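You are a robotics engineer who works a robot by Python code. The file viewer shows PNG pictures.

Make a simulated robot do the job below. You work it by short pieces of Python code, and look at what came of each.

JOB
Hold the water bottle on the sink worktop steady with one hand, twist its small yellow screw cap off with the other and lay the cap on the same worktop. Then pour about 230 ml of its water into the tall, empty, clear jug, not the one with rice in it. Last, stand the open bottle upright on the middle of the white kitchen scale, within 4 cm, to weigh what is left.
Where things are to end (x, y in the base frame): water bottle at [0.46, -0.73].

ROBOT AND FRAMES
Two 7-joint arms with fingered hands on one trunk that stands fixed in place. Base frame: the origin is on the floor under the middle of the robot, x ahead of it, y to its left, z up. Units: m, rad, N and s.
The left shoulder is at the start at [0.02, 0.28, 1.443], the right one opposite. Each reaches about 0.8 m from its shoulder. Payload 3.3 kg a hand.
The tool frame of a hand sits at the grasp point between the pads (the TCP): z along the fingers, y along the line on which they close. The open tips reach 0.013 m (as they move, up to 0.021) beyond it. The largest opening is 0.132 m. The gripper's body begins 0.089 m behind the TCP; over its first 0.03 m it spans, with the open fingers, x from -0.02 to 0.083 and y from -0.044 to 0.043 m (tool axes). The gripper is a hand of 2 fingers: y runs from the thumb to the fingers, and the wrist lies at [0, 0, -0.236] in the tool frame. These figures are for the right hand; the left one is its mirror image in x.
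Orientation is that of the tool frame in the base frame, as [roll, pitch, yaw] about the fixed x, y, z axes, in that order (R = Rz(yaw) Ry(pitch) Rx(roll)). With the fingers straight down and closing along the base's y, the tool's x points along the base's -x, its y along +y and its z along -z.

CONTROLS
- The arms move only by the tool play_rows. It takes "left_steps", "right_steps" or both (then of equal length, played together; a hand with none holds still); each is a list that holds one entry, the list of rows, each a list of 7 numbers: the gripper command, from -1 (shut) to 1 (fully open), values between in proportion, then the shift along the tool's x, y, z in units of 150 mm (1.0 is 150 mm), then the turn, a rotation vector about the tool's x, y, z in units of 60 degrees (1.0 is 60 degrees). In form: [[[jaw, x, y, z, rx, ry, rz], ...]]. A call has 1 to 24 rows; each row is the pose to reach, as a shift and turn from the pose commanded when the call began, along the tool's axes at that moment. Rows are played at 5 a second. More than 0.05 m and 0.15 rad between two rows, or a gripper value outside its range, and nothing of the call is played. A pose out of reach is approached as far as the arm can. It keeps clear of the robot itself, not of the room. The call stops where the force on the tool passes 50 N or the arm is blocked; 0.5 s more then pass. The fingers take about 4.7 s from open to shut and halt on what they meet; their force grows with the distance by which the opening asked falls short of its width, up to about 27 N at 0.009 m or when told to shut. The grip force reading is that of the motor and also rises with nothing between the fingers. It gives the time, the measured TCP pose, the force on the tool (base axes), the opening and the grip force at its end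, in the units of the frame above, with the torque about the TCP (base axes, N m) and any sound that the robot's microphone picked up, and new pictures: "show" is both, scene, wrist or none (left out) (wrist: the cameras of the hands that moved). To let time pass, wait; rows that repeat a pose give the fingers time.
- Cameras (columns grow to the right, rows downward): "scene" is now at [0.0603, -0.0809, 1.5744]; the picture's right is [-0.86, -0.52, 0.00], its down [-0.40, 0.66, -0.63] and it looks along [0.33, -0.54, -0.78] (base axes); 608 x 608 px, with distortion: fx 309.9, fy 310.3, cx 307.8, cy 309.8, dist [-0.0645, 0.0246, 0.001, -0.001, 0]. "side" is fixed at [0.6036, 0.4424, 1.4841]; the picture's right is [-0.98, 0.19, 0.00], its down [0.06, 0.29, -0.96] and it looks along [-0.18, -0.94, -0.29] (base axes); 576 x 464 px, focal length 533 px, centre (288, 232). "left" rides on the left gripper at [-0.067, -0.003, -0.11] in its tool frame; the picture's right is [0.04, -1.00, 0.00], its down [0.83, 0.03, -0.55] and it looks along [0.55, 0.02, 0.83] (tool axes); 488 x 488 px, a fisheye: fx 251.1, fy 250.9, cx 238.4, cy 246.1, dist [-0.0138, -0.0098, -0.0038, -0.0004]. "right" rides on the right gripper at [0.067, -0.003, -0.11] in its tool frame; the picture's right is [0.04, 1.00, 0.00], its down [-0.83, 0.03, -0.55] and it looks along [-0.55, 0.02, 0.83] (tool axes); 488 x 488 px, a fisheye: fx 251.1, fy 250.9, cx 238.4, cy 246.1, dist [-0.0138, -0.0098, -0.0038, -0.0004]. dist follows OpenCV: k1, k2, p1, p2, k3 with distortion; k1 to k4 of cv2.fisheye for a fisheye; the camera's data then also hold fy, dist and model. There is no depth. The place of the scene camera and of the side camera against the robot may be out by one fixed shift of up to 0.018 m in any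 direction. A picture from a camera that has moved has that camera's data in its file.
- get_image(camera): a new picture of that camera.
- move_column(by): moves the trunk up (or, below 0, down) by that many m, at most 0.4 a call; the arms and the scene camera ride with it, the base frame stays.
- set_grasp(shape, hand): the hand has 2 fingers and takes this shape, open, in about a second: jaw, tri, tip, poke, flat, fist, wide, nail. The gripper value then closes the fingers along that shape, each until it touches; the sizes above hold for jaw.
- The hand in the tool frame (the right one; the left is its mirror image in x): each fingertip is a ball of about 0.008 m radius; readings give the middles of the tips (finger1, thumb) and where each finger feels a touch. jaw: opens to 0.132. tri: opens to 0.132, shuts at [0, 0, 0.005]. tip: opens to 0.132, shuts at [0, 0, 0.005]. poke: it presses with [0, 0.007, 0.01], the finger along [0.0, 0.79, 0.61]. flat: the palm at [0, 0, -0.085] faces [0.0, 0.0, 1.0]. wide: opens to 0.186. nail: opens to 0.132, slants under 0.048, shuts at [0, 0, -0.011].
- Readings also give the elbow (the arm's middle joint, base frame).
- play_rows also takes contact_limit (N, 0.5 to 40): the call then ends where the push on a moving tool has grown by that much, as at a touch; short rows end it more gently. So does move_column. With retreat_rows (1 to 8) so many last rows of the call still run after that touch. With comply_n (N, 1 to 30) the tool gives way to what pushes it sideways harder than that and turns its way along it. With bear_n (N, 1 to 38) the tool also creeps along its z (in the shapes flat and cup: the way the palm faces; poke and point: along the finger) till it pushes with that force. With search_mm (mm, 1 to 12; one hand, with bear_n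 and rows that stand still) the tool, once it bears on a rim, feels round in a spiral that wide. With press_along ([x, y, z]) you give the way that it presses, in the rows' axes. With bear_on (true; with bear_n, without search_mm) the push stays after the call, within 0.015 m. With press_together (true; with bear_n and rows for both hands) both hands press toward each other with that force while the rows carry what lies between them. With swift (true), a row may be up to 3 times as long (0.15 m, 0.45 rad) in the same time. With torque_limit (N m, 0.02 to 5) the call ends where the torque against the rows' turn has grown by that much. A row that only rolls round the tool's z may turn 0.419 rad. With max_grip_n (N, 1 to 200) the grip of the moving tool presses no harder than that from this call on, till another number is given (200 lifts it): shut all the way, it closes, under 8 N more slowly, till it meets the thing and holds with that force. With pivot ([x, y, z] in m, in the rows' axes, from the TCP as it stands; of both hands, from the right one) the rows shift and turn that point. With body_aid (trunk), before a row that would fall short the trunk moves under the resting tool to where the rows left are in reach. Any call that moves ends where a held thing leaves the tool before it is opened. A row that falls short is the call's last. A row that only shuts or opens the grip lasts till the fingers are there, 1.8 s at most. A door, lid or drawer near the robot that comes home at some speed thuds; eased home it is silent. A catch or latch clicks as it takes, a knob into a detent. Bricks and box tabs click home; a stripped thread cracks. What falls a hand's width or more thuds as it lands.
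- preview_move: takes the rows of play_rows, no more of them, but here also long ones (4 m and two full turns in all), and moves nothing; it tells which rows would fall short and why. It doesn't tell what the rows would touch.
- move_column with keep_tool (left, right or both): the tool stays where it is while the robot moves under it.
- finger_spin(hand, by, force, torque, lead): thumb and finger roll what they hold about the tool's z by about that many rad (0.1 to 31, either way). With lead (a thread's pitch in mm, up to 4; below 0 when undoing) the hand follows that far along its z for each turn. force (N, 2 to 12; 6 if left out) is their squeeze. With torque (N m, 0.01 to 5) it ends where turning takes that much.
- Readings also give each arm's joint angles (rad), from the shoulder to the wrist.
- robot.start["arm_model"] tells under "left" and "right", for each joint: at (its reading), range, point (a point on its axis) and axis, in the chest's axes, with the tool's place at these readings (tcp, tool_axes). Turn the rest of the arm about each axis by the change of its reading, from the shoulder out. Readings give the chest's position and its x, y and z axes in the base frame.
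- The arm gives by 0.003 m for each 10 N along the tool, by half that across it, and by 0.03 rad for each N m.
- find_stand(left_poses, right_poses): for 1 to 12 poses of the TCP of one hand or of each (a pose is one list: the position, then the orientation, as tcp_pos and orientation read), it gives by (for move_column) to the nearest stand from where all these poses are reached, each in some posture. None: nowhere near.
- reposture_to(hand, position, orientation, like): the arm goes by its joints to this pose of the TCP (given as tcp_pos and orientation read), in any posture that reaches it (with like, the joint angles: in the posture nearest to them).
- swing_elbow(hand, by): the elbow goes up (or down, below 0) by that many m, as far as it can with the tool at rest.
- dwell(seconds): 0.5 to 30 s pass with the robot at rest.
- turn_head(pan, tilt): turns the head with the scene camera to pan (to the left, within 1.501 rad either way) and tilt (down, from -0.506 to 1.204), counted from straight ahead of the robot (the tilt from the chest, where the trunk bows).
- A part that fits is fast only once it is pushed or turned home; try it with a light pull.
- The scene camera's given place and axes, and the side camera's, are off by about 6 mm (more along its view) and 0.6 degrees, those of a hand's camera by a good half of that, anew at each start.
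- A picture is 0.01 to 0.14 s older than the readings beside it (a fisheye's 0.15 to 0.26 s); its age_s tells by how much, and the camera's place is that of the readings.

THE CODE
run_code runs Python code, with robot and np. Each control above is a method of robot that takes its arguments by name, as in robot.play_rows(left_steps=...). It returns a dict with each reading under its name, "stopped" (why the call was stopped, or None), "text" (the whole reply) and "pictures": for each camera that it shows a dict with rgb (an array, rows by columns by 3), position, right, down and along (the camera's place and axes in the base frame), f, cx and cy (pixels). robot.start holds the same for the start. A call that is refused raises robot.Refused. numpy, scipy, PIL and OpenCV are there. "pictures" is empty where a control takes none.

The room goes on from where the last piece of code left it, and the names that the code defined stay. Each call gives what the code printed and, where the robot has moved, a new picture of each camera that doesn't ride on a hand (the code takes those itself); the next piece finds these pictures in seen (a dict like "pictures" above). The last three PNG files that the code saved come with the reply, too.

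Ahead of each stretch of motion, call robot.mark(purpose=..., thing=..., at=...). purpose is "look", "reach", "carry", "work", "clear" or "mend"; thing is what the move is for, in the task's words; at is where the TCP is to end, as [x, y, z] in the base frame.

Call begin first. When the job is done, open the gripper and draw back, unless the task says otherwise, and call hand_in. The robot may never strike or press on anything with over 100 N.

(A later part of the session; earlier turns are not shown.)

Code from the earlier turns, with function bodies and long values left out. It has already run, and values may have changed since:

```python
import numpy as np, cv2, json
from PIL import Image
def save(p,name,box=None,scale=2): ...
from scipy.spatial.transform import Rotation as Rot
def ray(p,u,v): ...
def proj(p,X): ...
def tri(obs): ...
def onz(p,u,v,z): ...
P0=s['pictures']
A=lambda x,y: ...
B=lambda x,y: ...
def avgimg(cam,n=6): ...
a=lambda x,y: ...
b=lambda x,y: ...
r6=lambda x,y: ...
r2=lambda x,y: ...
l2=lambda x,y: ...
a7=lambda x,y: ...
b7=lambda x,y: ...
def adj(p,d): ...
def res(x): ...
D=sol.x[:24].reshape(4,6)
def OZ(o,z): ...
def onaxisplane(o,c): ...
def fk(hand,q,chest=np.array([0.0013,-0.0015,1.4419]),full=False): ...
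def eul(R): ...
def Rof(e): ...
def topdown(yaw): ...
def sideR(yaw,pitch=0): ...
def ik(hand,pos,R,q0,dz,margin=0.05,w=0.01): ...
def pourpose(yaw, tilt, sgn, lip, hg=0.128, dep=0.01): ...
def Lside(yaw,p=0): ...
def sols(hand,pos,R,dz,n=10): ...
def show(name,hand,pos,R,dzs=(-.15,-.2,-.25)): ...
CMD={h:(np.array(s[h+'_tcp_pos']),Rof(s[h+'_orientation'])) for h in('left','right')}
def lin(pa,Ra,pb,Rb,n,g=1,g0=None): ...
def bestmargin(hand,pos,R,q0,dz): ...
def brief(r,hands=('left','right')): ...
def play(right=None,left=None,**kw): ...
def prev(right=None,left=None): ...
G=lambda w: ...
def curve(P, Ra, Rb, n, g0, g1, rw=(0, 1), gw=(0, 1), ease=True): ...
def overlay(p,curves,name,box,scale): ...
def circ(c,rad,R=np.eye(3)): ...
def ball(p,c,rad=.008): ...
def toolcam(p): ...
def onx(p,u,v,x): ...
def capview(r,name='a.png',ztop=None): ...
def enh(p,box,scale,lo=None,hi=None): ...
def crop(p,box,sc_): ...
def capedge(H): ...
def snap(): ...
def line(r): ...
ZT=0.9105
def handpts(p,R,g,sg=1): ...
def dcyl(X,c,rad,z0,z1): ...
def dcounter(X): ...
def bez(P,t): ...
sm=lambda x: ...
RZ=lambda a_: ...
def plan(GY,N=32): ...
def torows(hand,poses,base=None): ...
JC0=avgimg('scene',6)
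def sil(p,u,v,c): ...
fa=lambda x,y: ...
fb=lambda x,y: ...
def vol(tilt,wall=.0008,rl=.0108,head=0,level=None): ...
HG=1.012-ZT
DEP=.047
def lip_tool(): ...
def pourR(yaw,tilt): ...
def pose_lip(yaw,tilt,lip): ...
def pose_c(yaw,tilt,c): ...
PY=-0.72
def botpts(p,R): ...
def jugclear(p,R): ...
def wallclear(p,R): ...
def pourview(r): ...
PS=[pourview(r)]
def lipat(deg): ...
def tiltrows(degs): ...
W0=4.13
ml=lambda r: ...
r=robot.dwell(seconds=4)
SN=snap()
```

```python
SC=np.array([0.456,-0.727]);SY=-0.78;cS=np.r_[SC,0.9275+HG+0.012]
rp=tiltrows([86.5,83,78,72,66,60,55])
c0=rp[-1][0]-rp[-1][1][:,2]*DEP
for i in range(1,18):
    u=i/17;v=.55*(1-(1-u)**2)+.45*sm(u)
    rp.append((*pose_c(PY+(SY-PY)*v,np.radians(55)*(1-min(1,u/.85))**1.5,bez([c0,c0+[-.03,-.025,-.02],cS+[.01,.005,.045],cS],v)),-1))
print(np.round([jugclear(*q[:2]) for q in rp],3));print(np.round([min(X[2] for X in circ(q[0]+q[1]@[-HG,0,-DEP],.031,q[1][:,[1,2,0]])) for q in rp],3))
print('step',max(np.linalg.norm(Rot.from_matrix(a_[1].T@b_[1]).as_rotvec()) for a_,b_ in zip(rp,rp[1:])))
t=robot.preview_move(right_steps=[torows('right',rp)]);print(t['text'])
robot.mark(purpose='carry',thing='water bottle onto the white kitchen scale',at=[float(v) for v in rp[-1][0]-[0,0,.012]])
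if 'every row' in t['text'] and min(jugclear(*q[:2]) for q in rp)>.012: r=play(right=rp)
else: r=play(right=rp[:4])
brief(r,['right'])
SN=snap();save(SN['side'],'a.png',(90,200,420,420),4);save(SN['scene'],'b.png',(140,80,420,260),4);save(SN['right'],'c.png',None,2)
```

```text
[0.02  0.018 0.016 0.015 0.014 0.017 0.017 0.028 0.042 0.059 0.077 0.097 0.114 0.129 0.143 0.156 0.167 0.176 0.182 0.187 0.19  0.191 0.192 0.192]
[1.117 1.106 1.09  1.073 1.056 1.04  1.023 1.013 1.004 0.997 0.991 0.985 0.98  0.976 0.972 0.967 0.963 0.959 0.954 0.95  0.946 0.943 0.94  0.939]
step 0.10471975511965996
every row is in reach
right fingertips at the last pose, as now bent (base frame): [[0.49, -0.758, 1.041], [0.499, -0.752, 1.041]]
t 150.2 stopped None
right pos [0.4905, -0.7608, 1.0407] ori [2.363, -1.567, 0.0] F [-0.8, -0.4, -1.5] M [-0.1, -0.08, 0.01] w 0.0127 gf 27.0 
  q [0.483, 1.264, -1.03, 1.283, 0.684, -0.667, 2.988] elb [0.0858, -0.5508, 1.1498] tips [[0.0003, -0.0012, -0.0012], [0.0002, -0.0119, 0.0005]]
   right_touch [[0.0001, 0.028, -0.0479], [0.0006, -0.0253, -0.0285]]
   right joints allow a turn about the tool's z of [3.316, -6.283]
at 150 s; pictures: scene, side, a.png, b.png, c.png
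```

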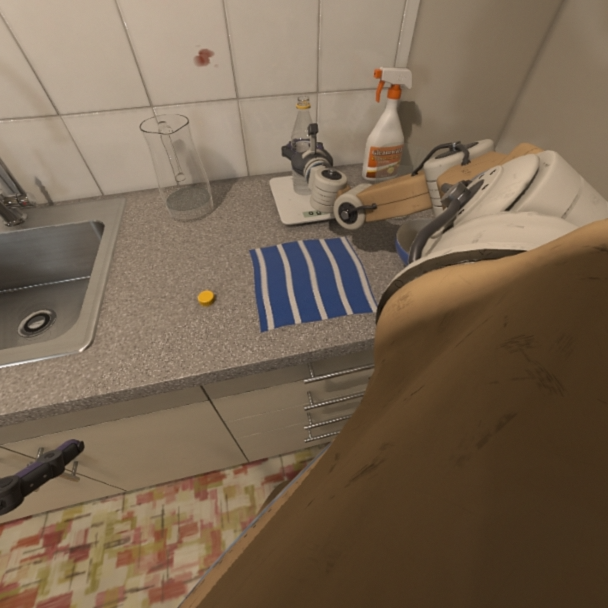

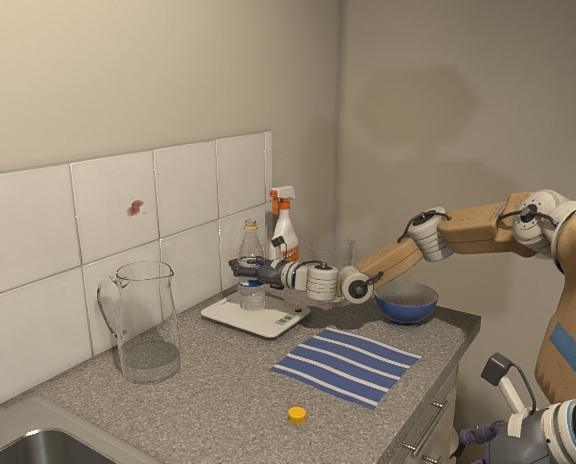

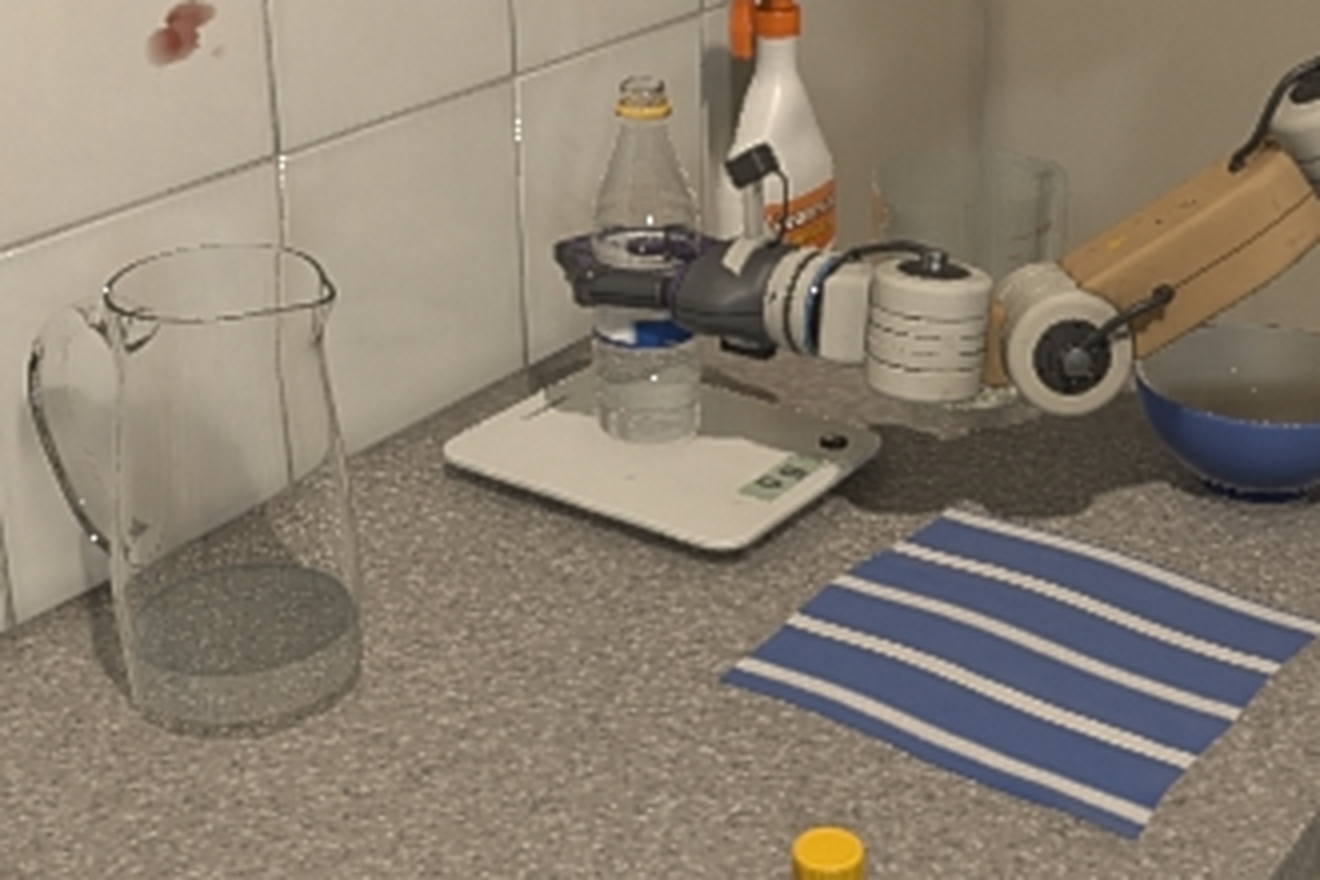

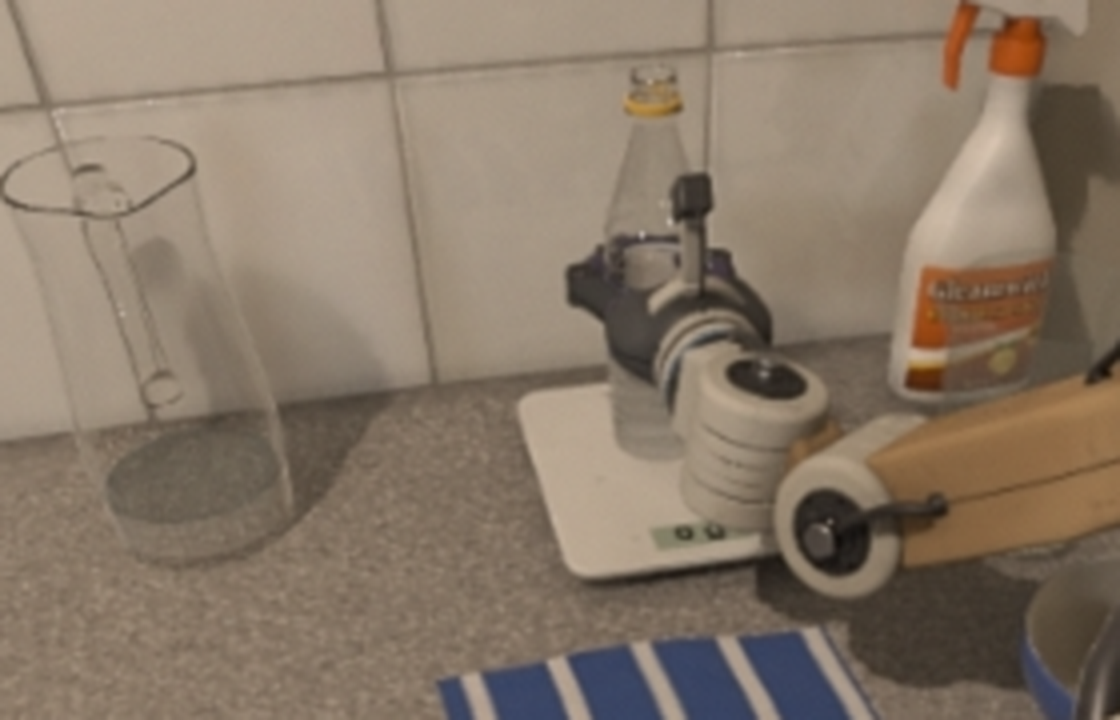

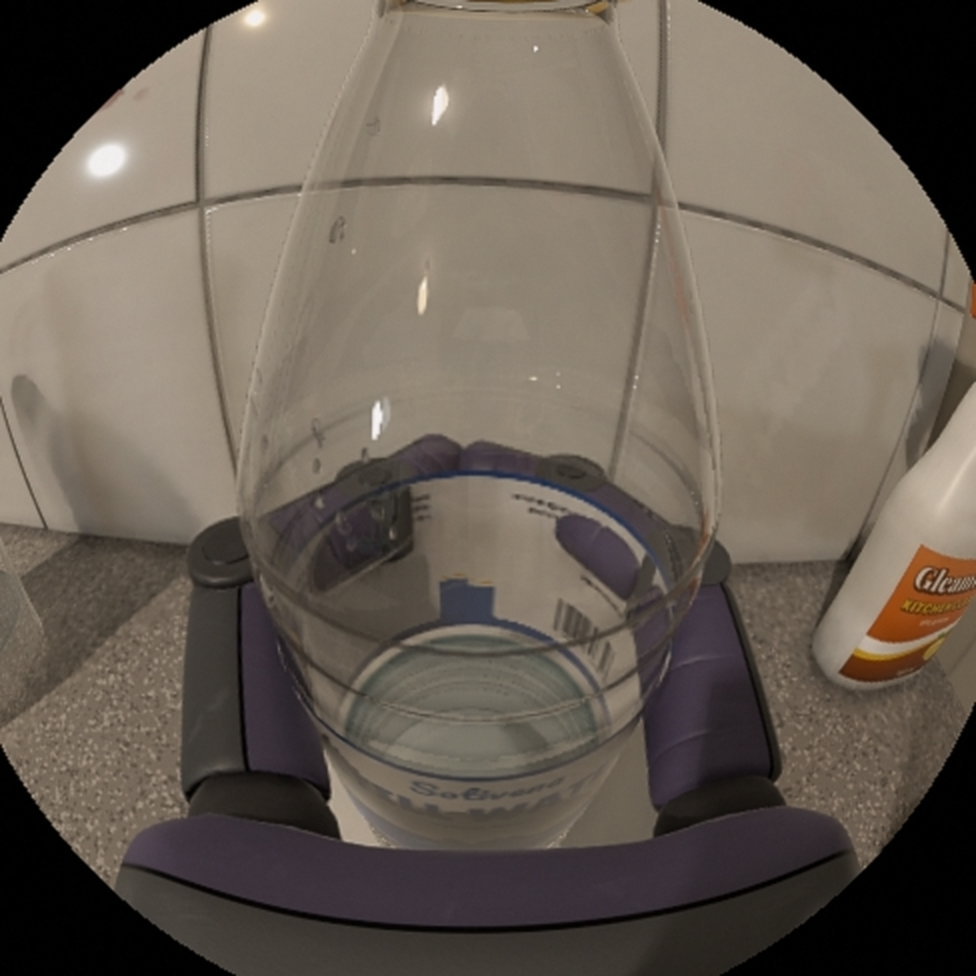

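```python
p0,R0=CMD['right']
r=play(right=[(p0-[0,0,z],R0,-1) for z in(.003,.006,.008,.0095,.0105,.0115,.0125,.0135,.0145,.0155,.0165)],contact_limit=2.2);brief(r,['right'])
SN=snap();save(SN['side'],'a.png',(190,205,340,345),7);save(SN['scene'],'b.png',(260,150,360,235),10)
RS=R0;pS=np.array(r['right_tcp_pos']);dS=RS[:,2]
CMD['right']=(pS,RS)
out=[(bez([pS,pS-dS*.09,pS-dS*.15+[0,0,.01],pS-dS*.17+[.05,.05,.09]],v),sideR(SY+.35*sm((v-.4)/.6),.25*sm((v-.4)/.6)),1) for v in np.linspace(0,1,13)[1:]]
prev(right=out)
```

```text
t 152.3 stopped stopped in row 8 (right hand): the force on the tool changed by as much as was asked; the commanded pose now lies on the row's line, as far along as the tool got
right pos [0.4911, -0.7594, 1.03] ori [2.826, -1.565, -0.463] F [0.2, -1.1, 0.3] M [0.06, 0.03, 0.01] w 0.0127 gf 27.4 
  q [0.347, 1.185, -0.806, 1.246, 0.677, -0.597, 2.889] elb [0.0835, -0.5426, 1.1307] tips [[0.0003, -0.0012, -0.0012], [0.0002, -0.0119, 0.0005]]
   right_touch [[0.0003, 0.0273, -0.0475], [-0.0003, -0.0247, -0.028]]
   right joints allow a turn about the tool's z of [3.316, -6.283]
   stopped in row 8 (right hand) the force on the tool changed by as much as was asked; the commanded pose now lies on the row's line, as far along as the tool got
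every row is in reach
right fingertips at the last pose, as now bent (base frame): [[0.419, -0.589, 1.121], [0.425, -0.579, 1.12]]
at 152 s; pictures: scene, side, a.png, b.png
```

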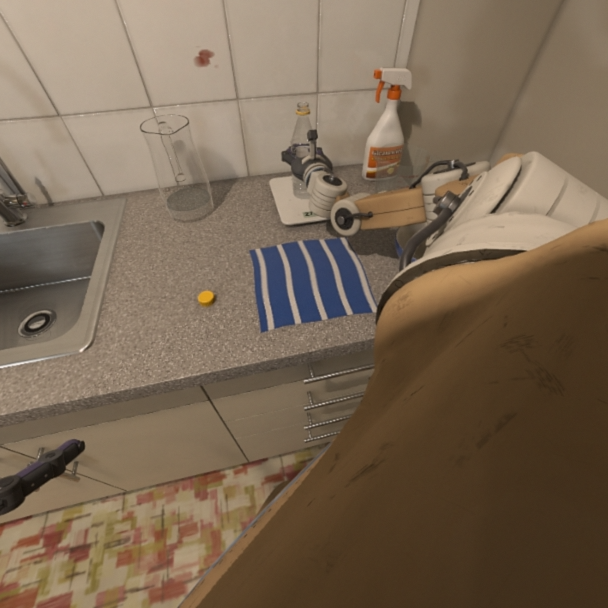

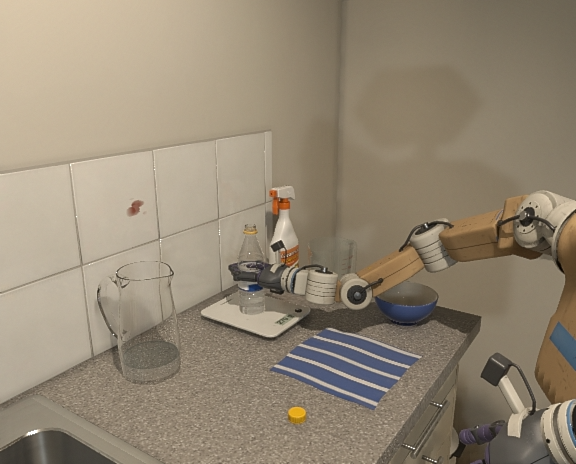

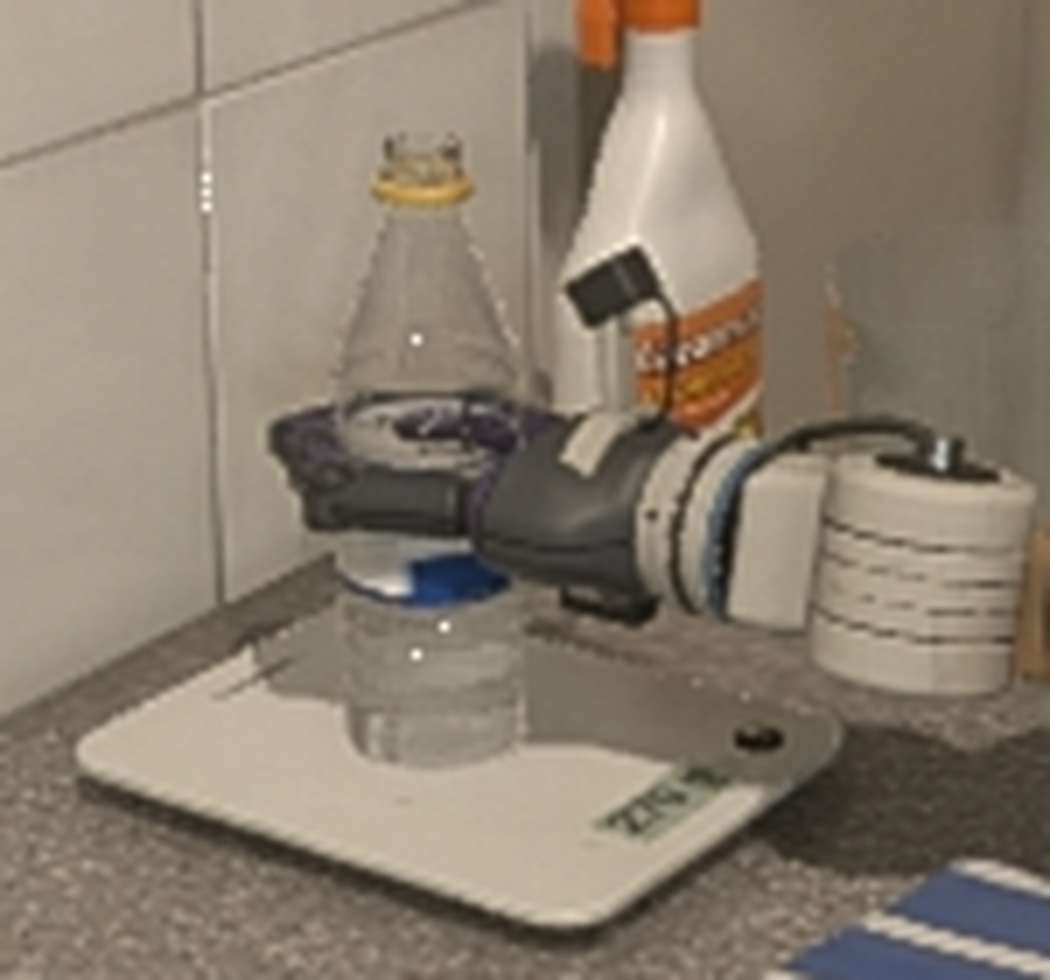

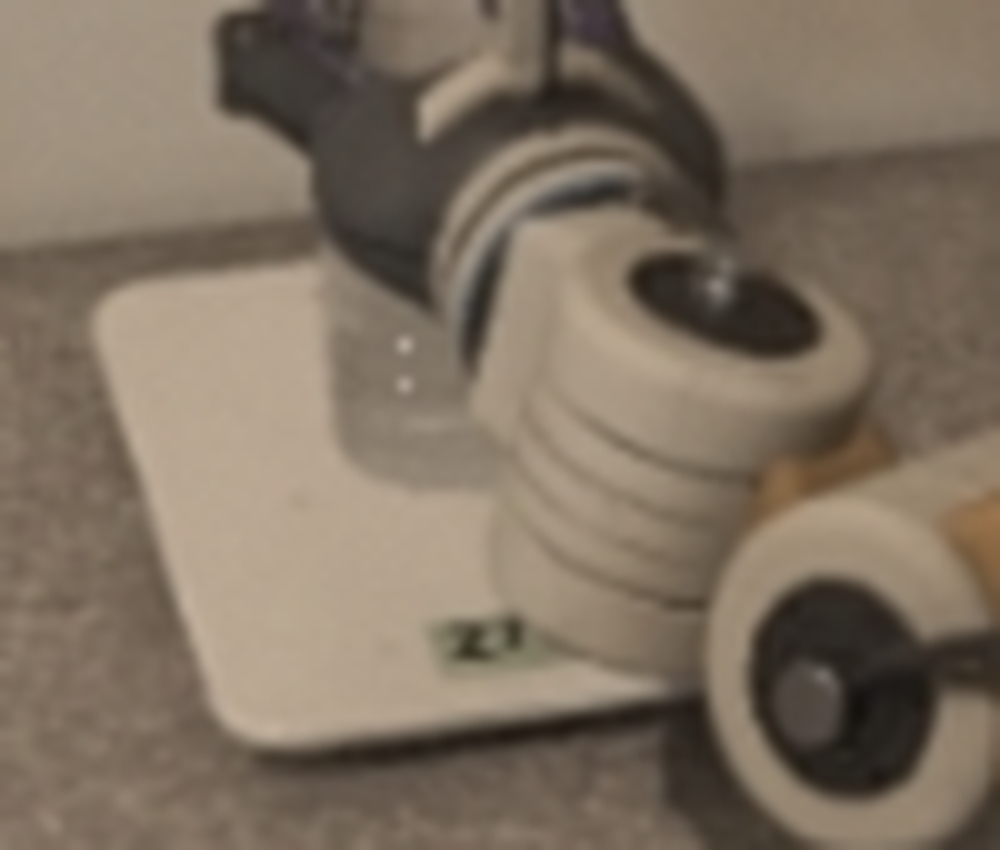

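```python
pOut=pS-dS*.15+[.03,.03,.10]
robot.mark(purpose='clear',thing='water bottle',at=[float(v) for v in pOut])
r=play(right=[(pS,RS,G(w)) for w in(.02,.03,.065,.10)]);brief(r,['right'])
SN=snap();sa=avgimg('side',5);save(sa,'a.png',(190,205,340,345),7);save(sa,'b.png',(268,305,303,332),20);save(SN['right'],'c.png',None,2)
out=[(bez([pS,pS-dS*.07+[0,0,.025],pS-dS*.135+[0,0,.06],pOut],v),sideR(SY+.2*sm((v-.45)/.55),.25*sm((v-.3)/.7)),min(1,G(.10+.06*v))) for v in [.5*u+.5*sm(u) for u in np.linspace(0,1,13)[1:]]]
print([round(min(dcyl(X,SC,.033,ZT,1.145)-rad for X,rad in handpts(*q)[:8]),3) for q in out]);prev(right=out)
```

```text
t 154.8 stopped None
right pos [0.4902, -0.7586, 1.0318] ori [2.702, -1.565, -0.336] F [0.2, -0.5, 0.1] M [-0.02, -0.01, 0.0] w 0.0975 gf 0.0 
  q [0.344, 1.189, -0.805, 1.25, 0.679, -0.599, 2.889] elb [0.0824, -0.5398, 1.1288] tips [[0.0003, 0.0582, 0.0047], [0.0001, -0.0581, 0.0047]]
   left_mean force [0.0, 0.08, -0.2]
   right_mean force [0.18, -0.06, -0.38]
   right joints allow a turn about the tool's z of [3.316, -6.283]
[np.float64(0.016), np.float64(0.02), np.float64(0.021), np.float64(0.023), np.float64(0.028), np.float64(0.037), np.float64(0.042), np.float64(0.045), np.float64(0.045), np.float64(0.045), np.float64(0.045), np.float64(0.045)]
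every row is in reach
right fingertips at the last pose, as now bent (base frame): [[0.386, -0.675, 1.129], [0.449, -0.578, 1.129]]
at 155 s; pictures: scene, side, a.png, b.png, c.png
```

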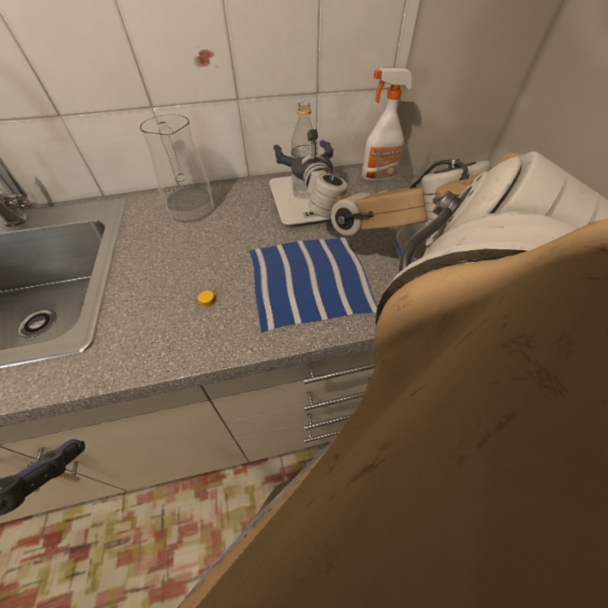

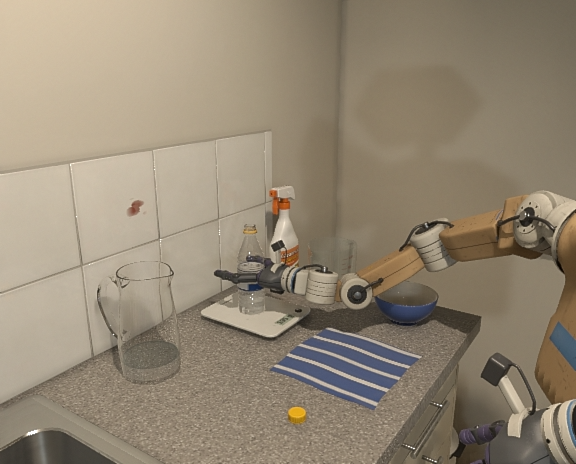

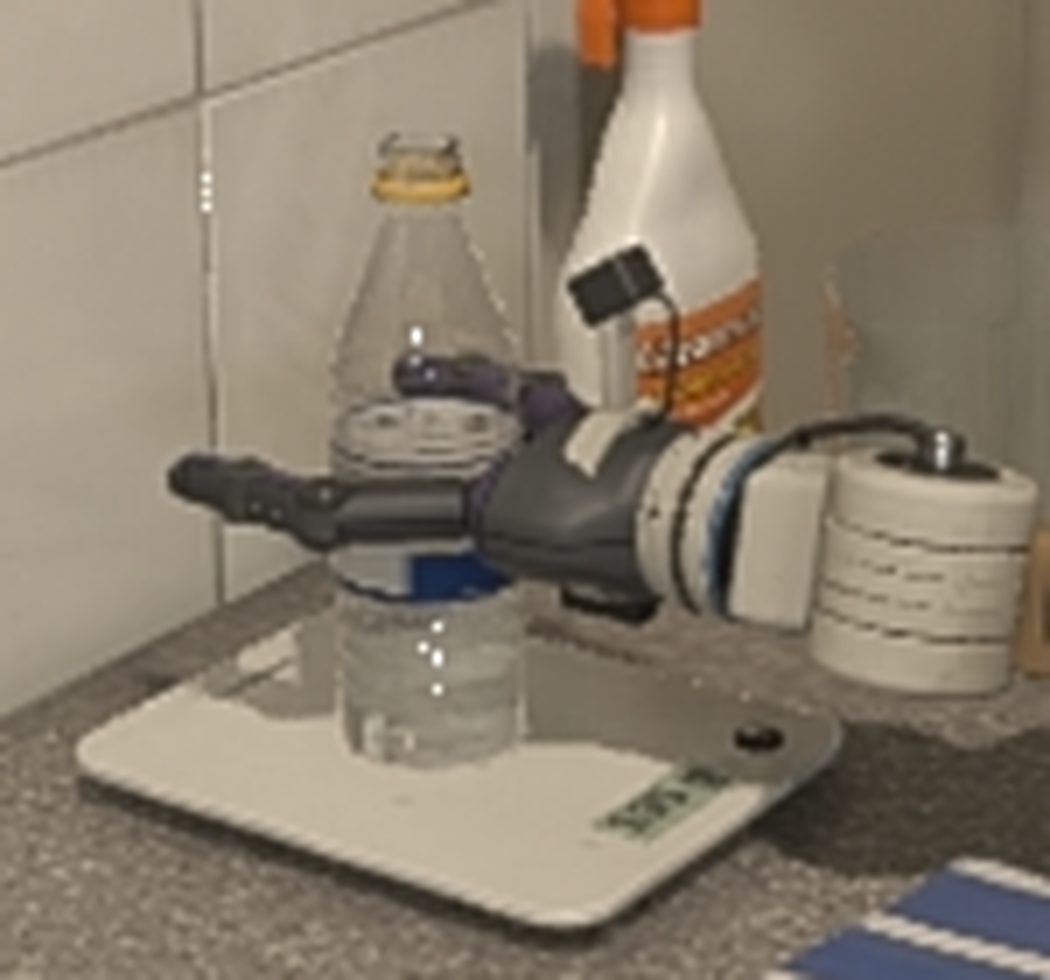

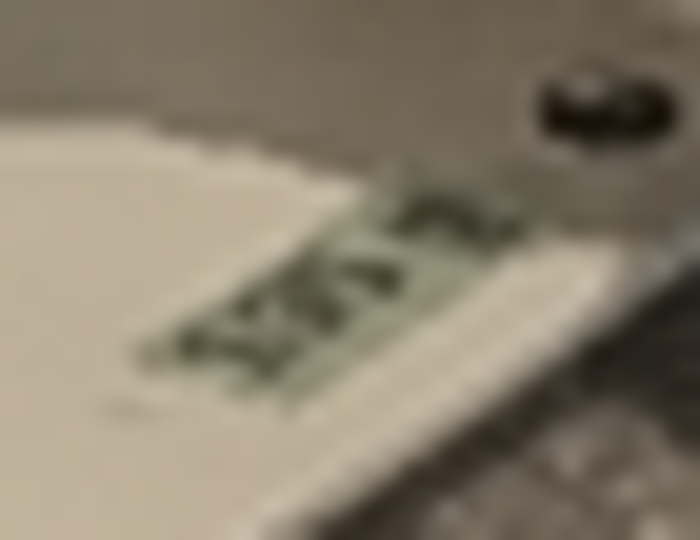

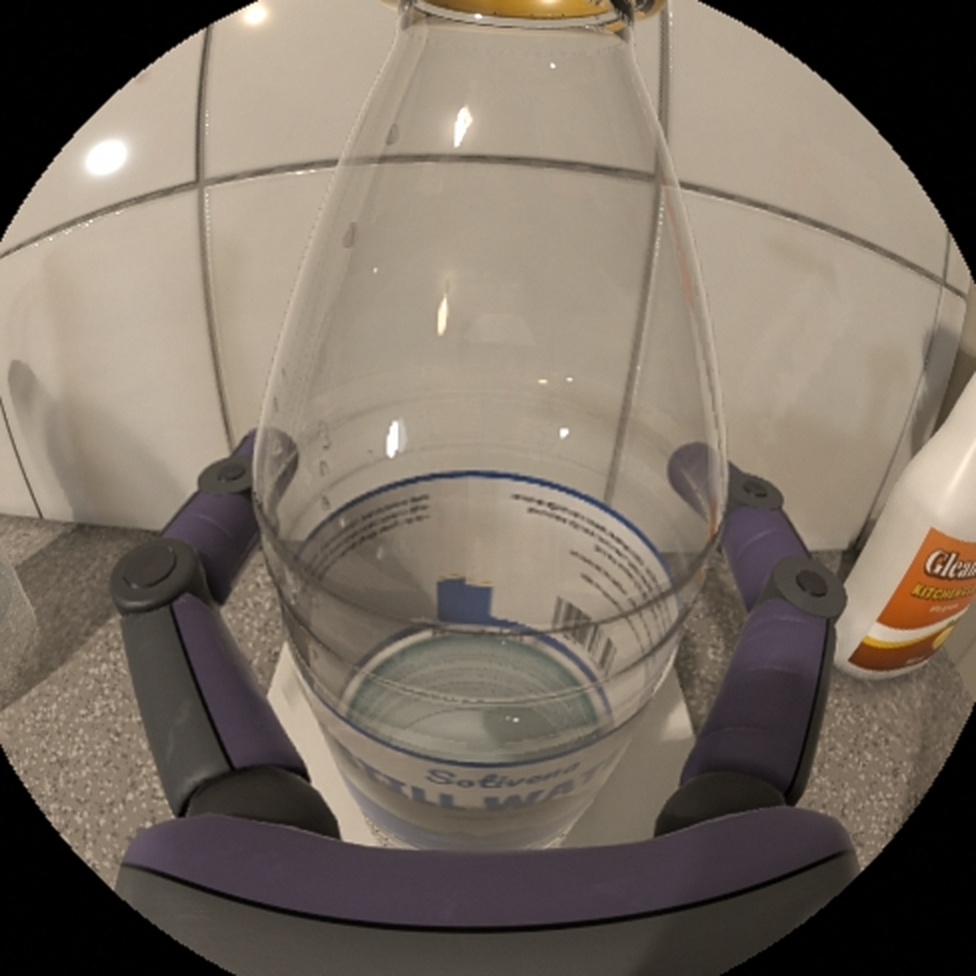

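```python
pOut=pS-dS*.18+[.012,.012,.10]
out=[(bez([pS,pS-dS*.07+[0,0,.025],pS-dS*.14+[0,0,.06],pOut],v),sideR(SY,.2*sm((v-.3)/.7)),min(1,G(.10+.06*v))) for v in [.5*u+.5*sm(u) for u in np.linspace(0,1,13)[1:]]]
t=robot.preview_move(right_steps=[torows('right',out)]);print(t['text'])
if 'every row' in t['text']:
    robot.mark(purpose='clear',thing='water bottle',at=[float(v) for v in pOut])
    r=play(right=out);brief(r)
    SN=snap();save(SN['right'],'a.png',None,2)
    Image.fromarray(np.vstack([crop(p,(80,180,490,440),3) for p in(P0['side'],SN['side'])])).save('b.png')
    Image.fromarray(np.vstack([crop(p,(130,60,440,340),3) for p in(JC0,SN['scene'])])).save('c.png')
```

```text
every row is in reach
right fingertips at the last pose, as now bent (base frame): [[0.337, -0.666, 1.13], [0.419, -0.583, 1.129]]
t 157.7 stopped None
left pos [0.3463, -0.0002, 1.0712] ori [3.127, 0.869, 2.132] F [-0.5, -0.2, -0.1] M [0.0, 0.01, 0.04] w 0.1229 gf 0.1 
  q [2.251, 0.323, -2.187, 2.396, -0.337, -0.517, -2.304] elb [0.2564, 0.3506, 1.4031] tips [[0.0005, 0.068, 0.0053], [0.0003, -0.0707, 0.0049]]
right pos [0.3743, -0.6216, 1.1295] ori [3.117, -1.362, -0.753] F [0.3, -0.3, -0.4] M [-0.01, 0.02, -0.01] w 0.1315 gf 0.1 
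  q [-0.08, 1.778, -0.747, 2.374, 1.464, -1.283, 2.395] elb [0.0486, -0.5668, 1.2848] tips [[-0.0001, 0.0739, 0.0047], [0.0, -0.075, 0.0053]]
   right joints allow a turn about the tool's z of [0.698, -6.283]
at 158 s; pictures: scene, side, a.png, b.png, c.png
```

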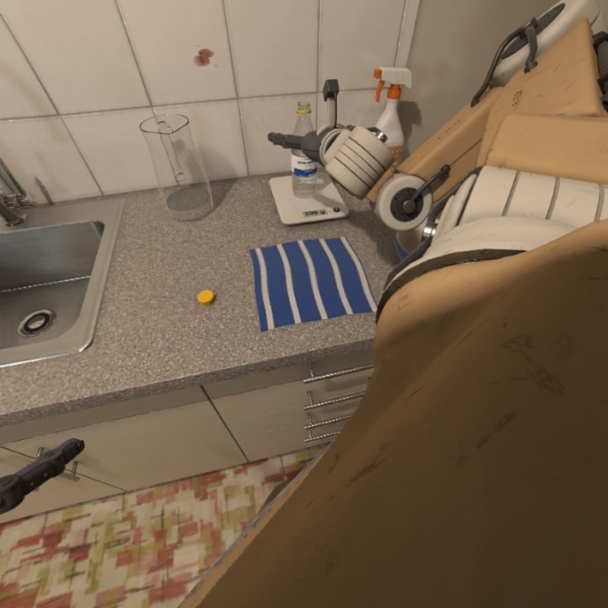

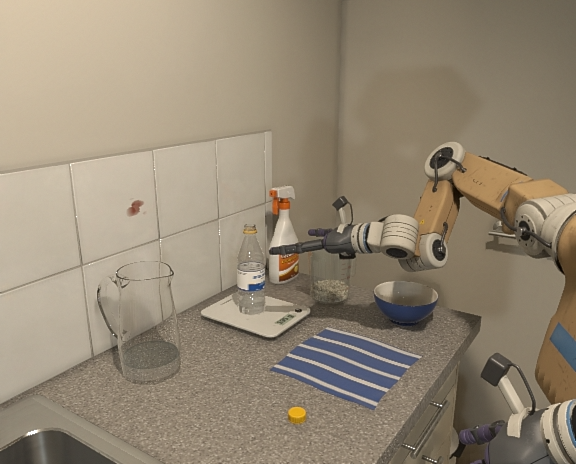

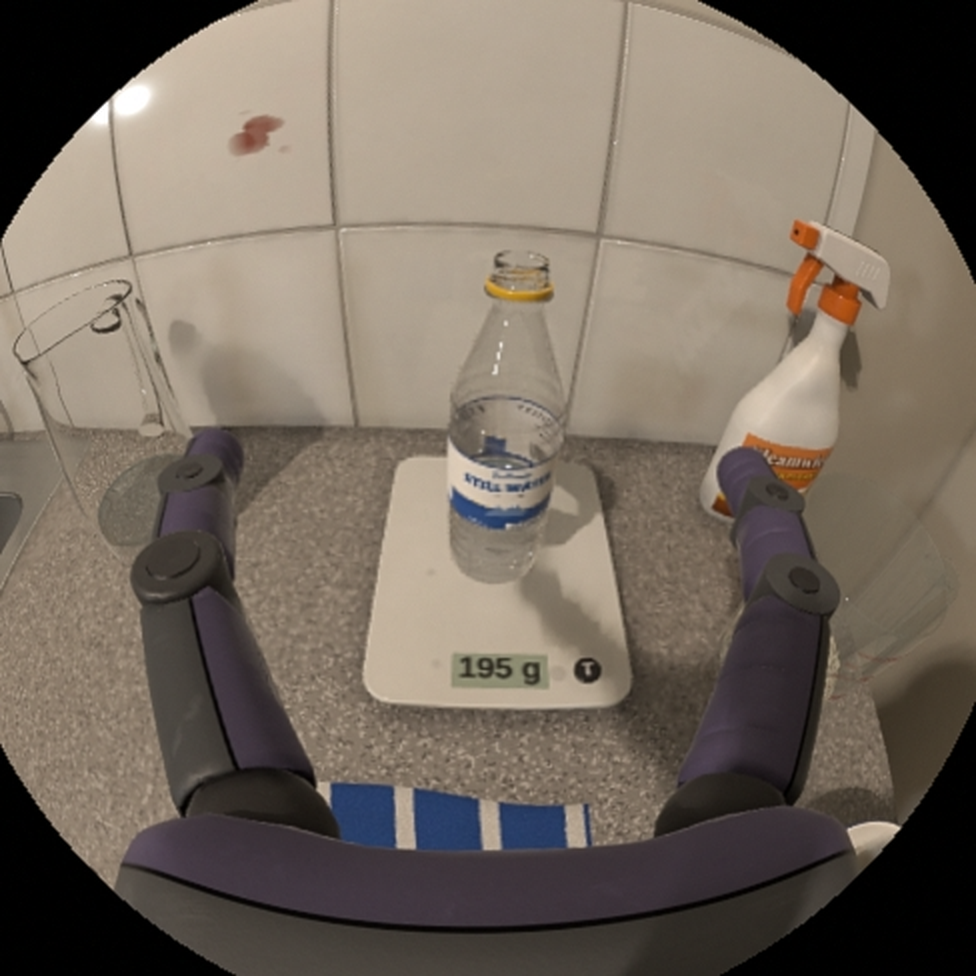

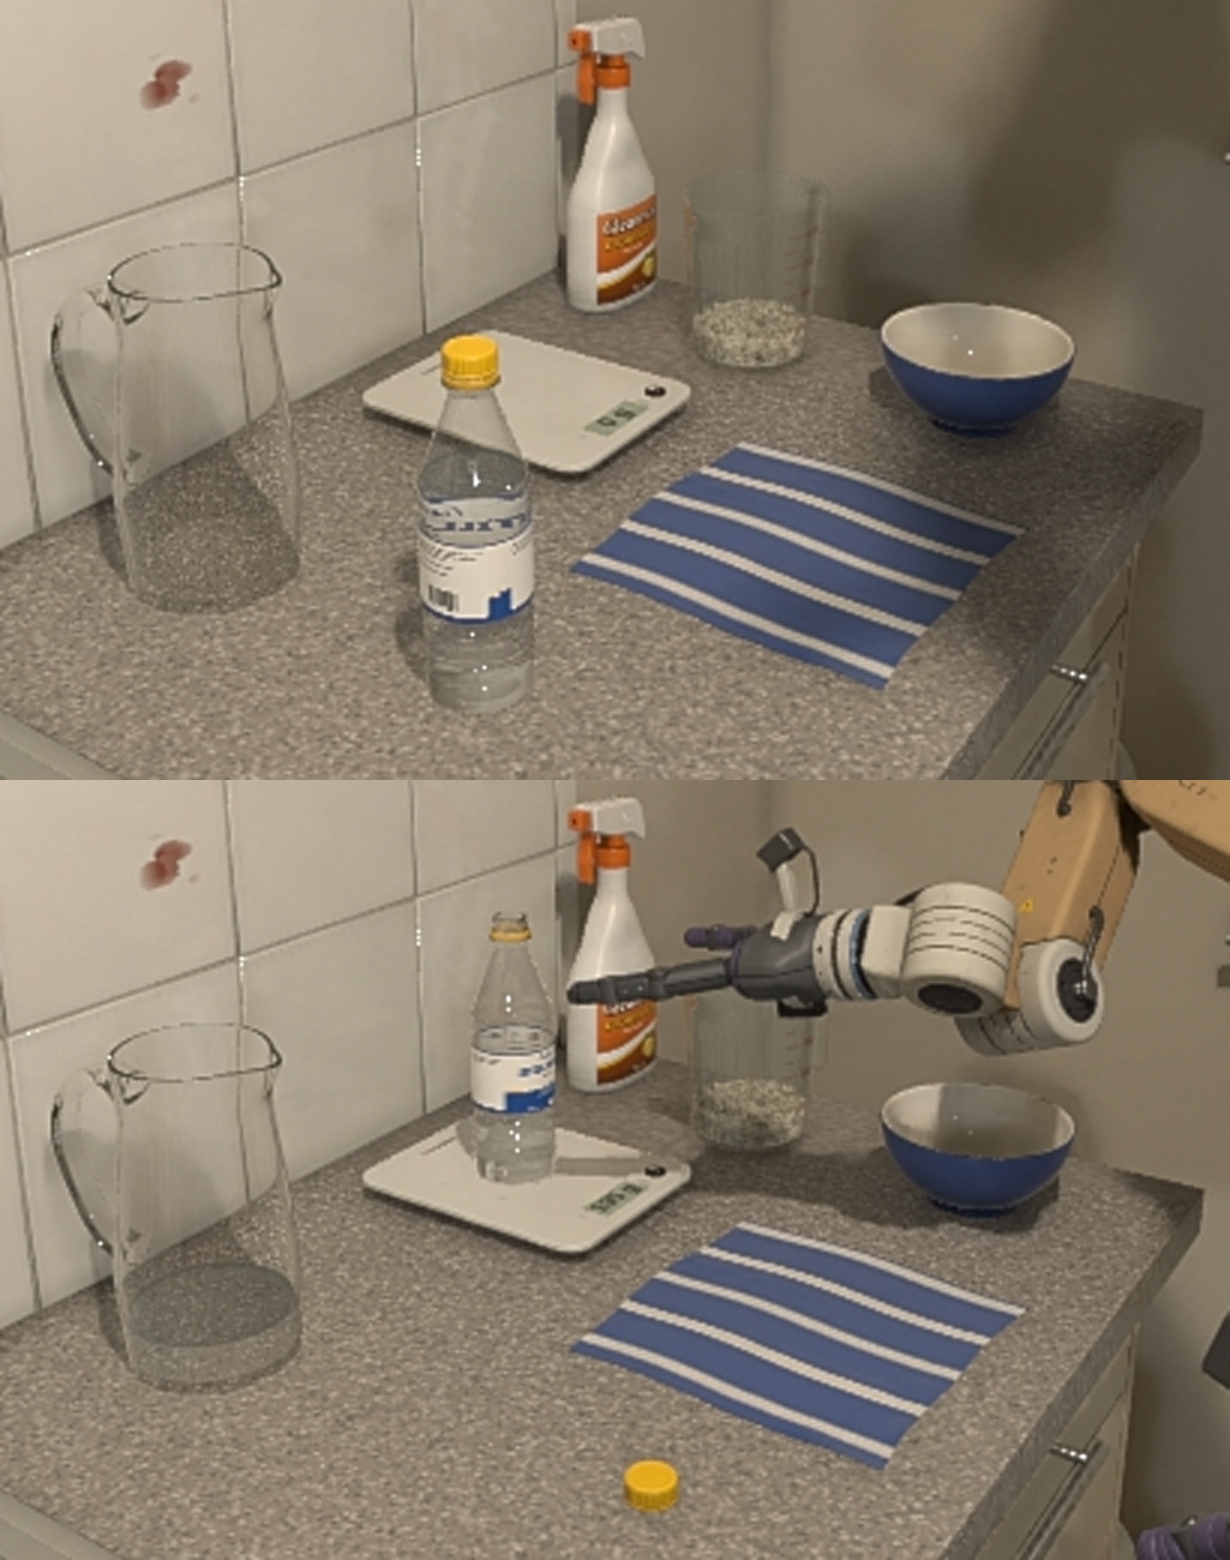

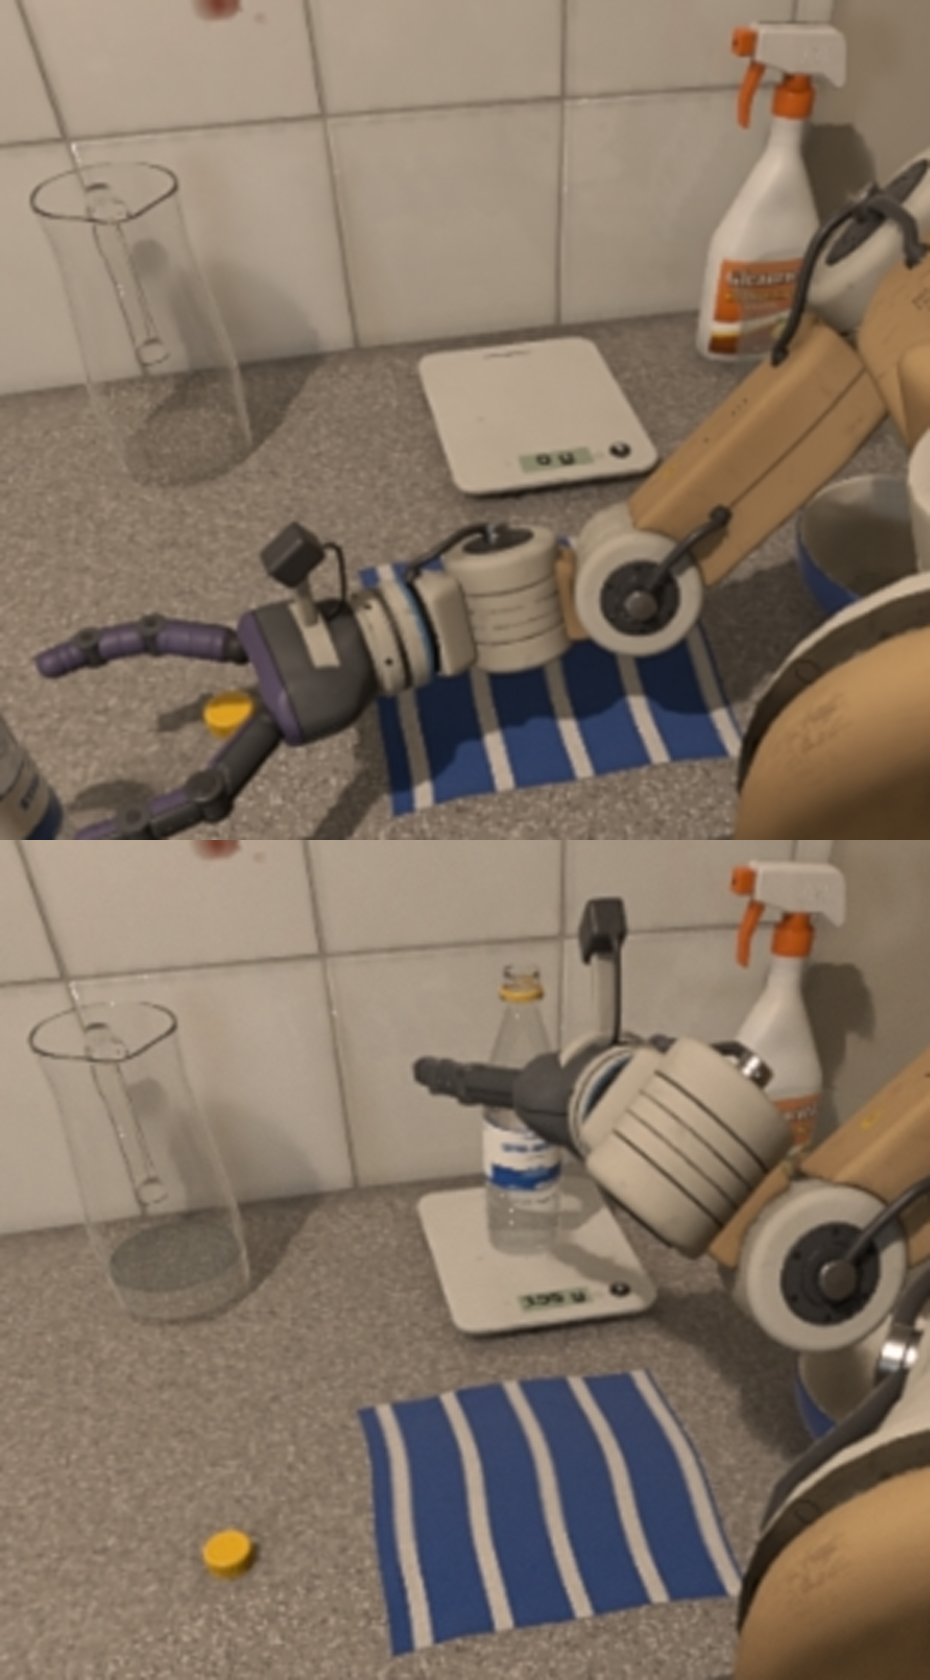

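```python
print(tri([(adj(SN['side'],D[0]),80+510/3-.5,180+(934-780)/3-.5),(adj(SN['scene'],D[1]),130+521/3-.5,60+(992-840)/3-.5),(SN['right'],519/2-.5,288/2-.5)]))
print('poured',W0/9.81*1000-195)
```

```text
(array([ 0.4626, -0.7314,  1.125 ]), [0.0004, 0.0023, 0.0021])
poured 225.9989806320081
at 158 s; pictures: none, as the robot has not moved
```

Request:
hand_in()

```text
Handed in.
```

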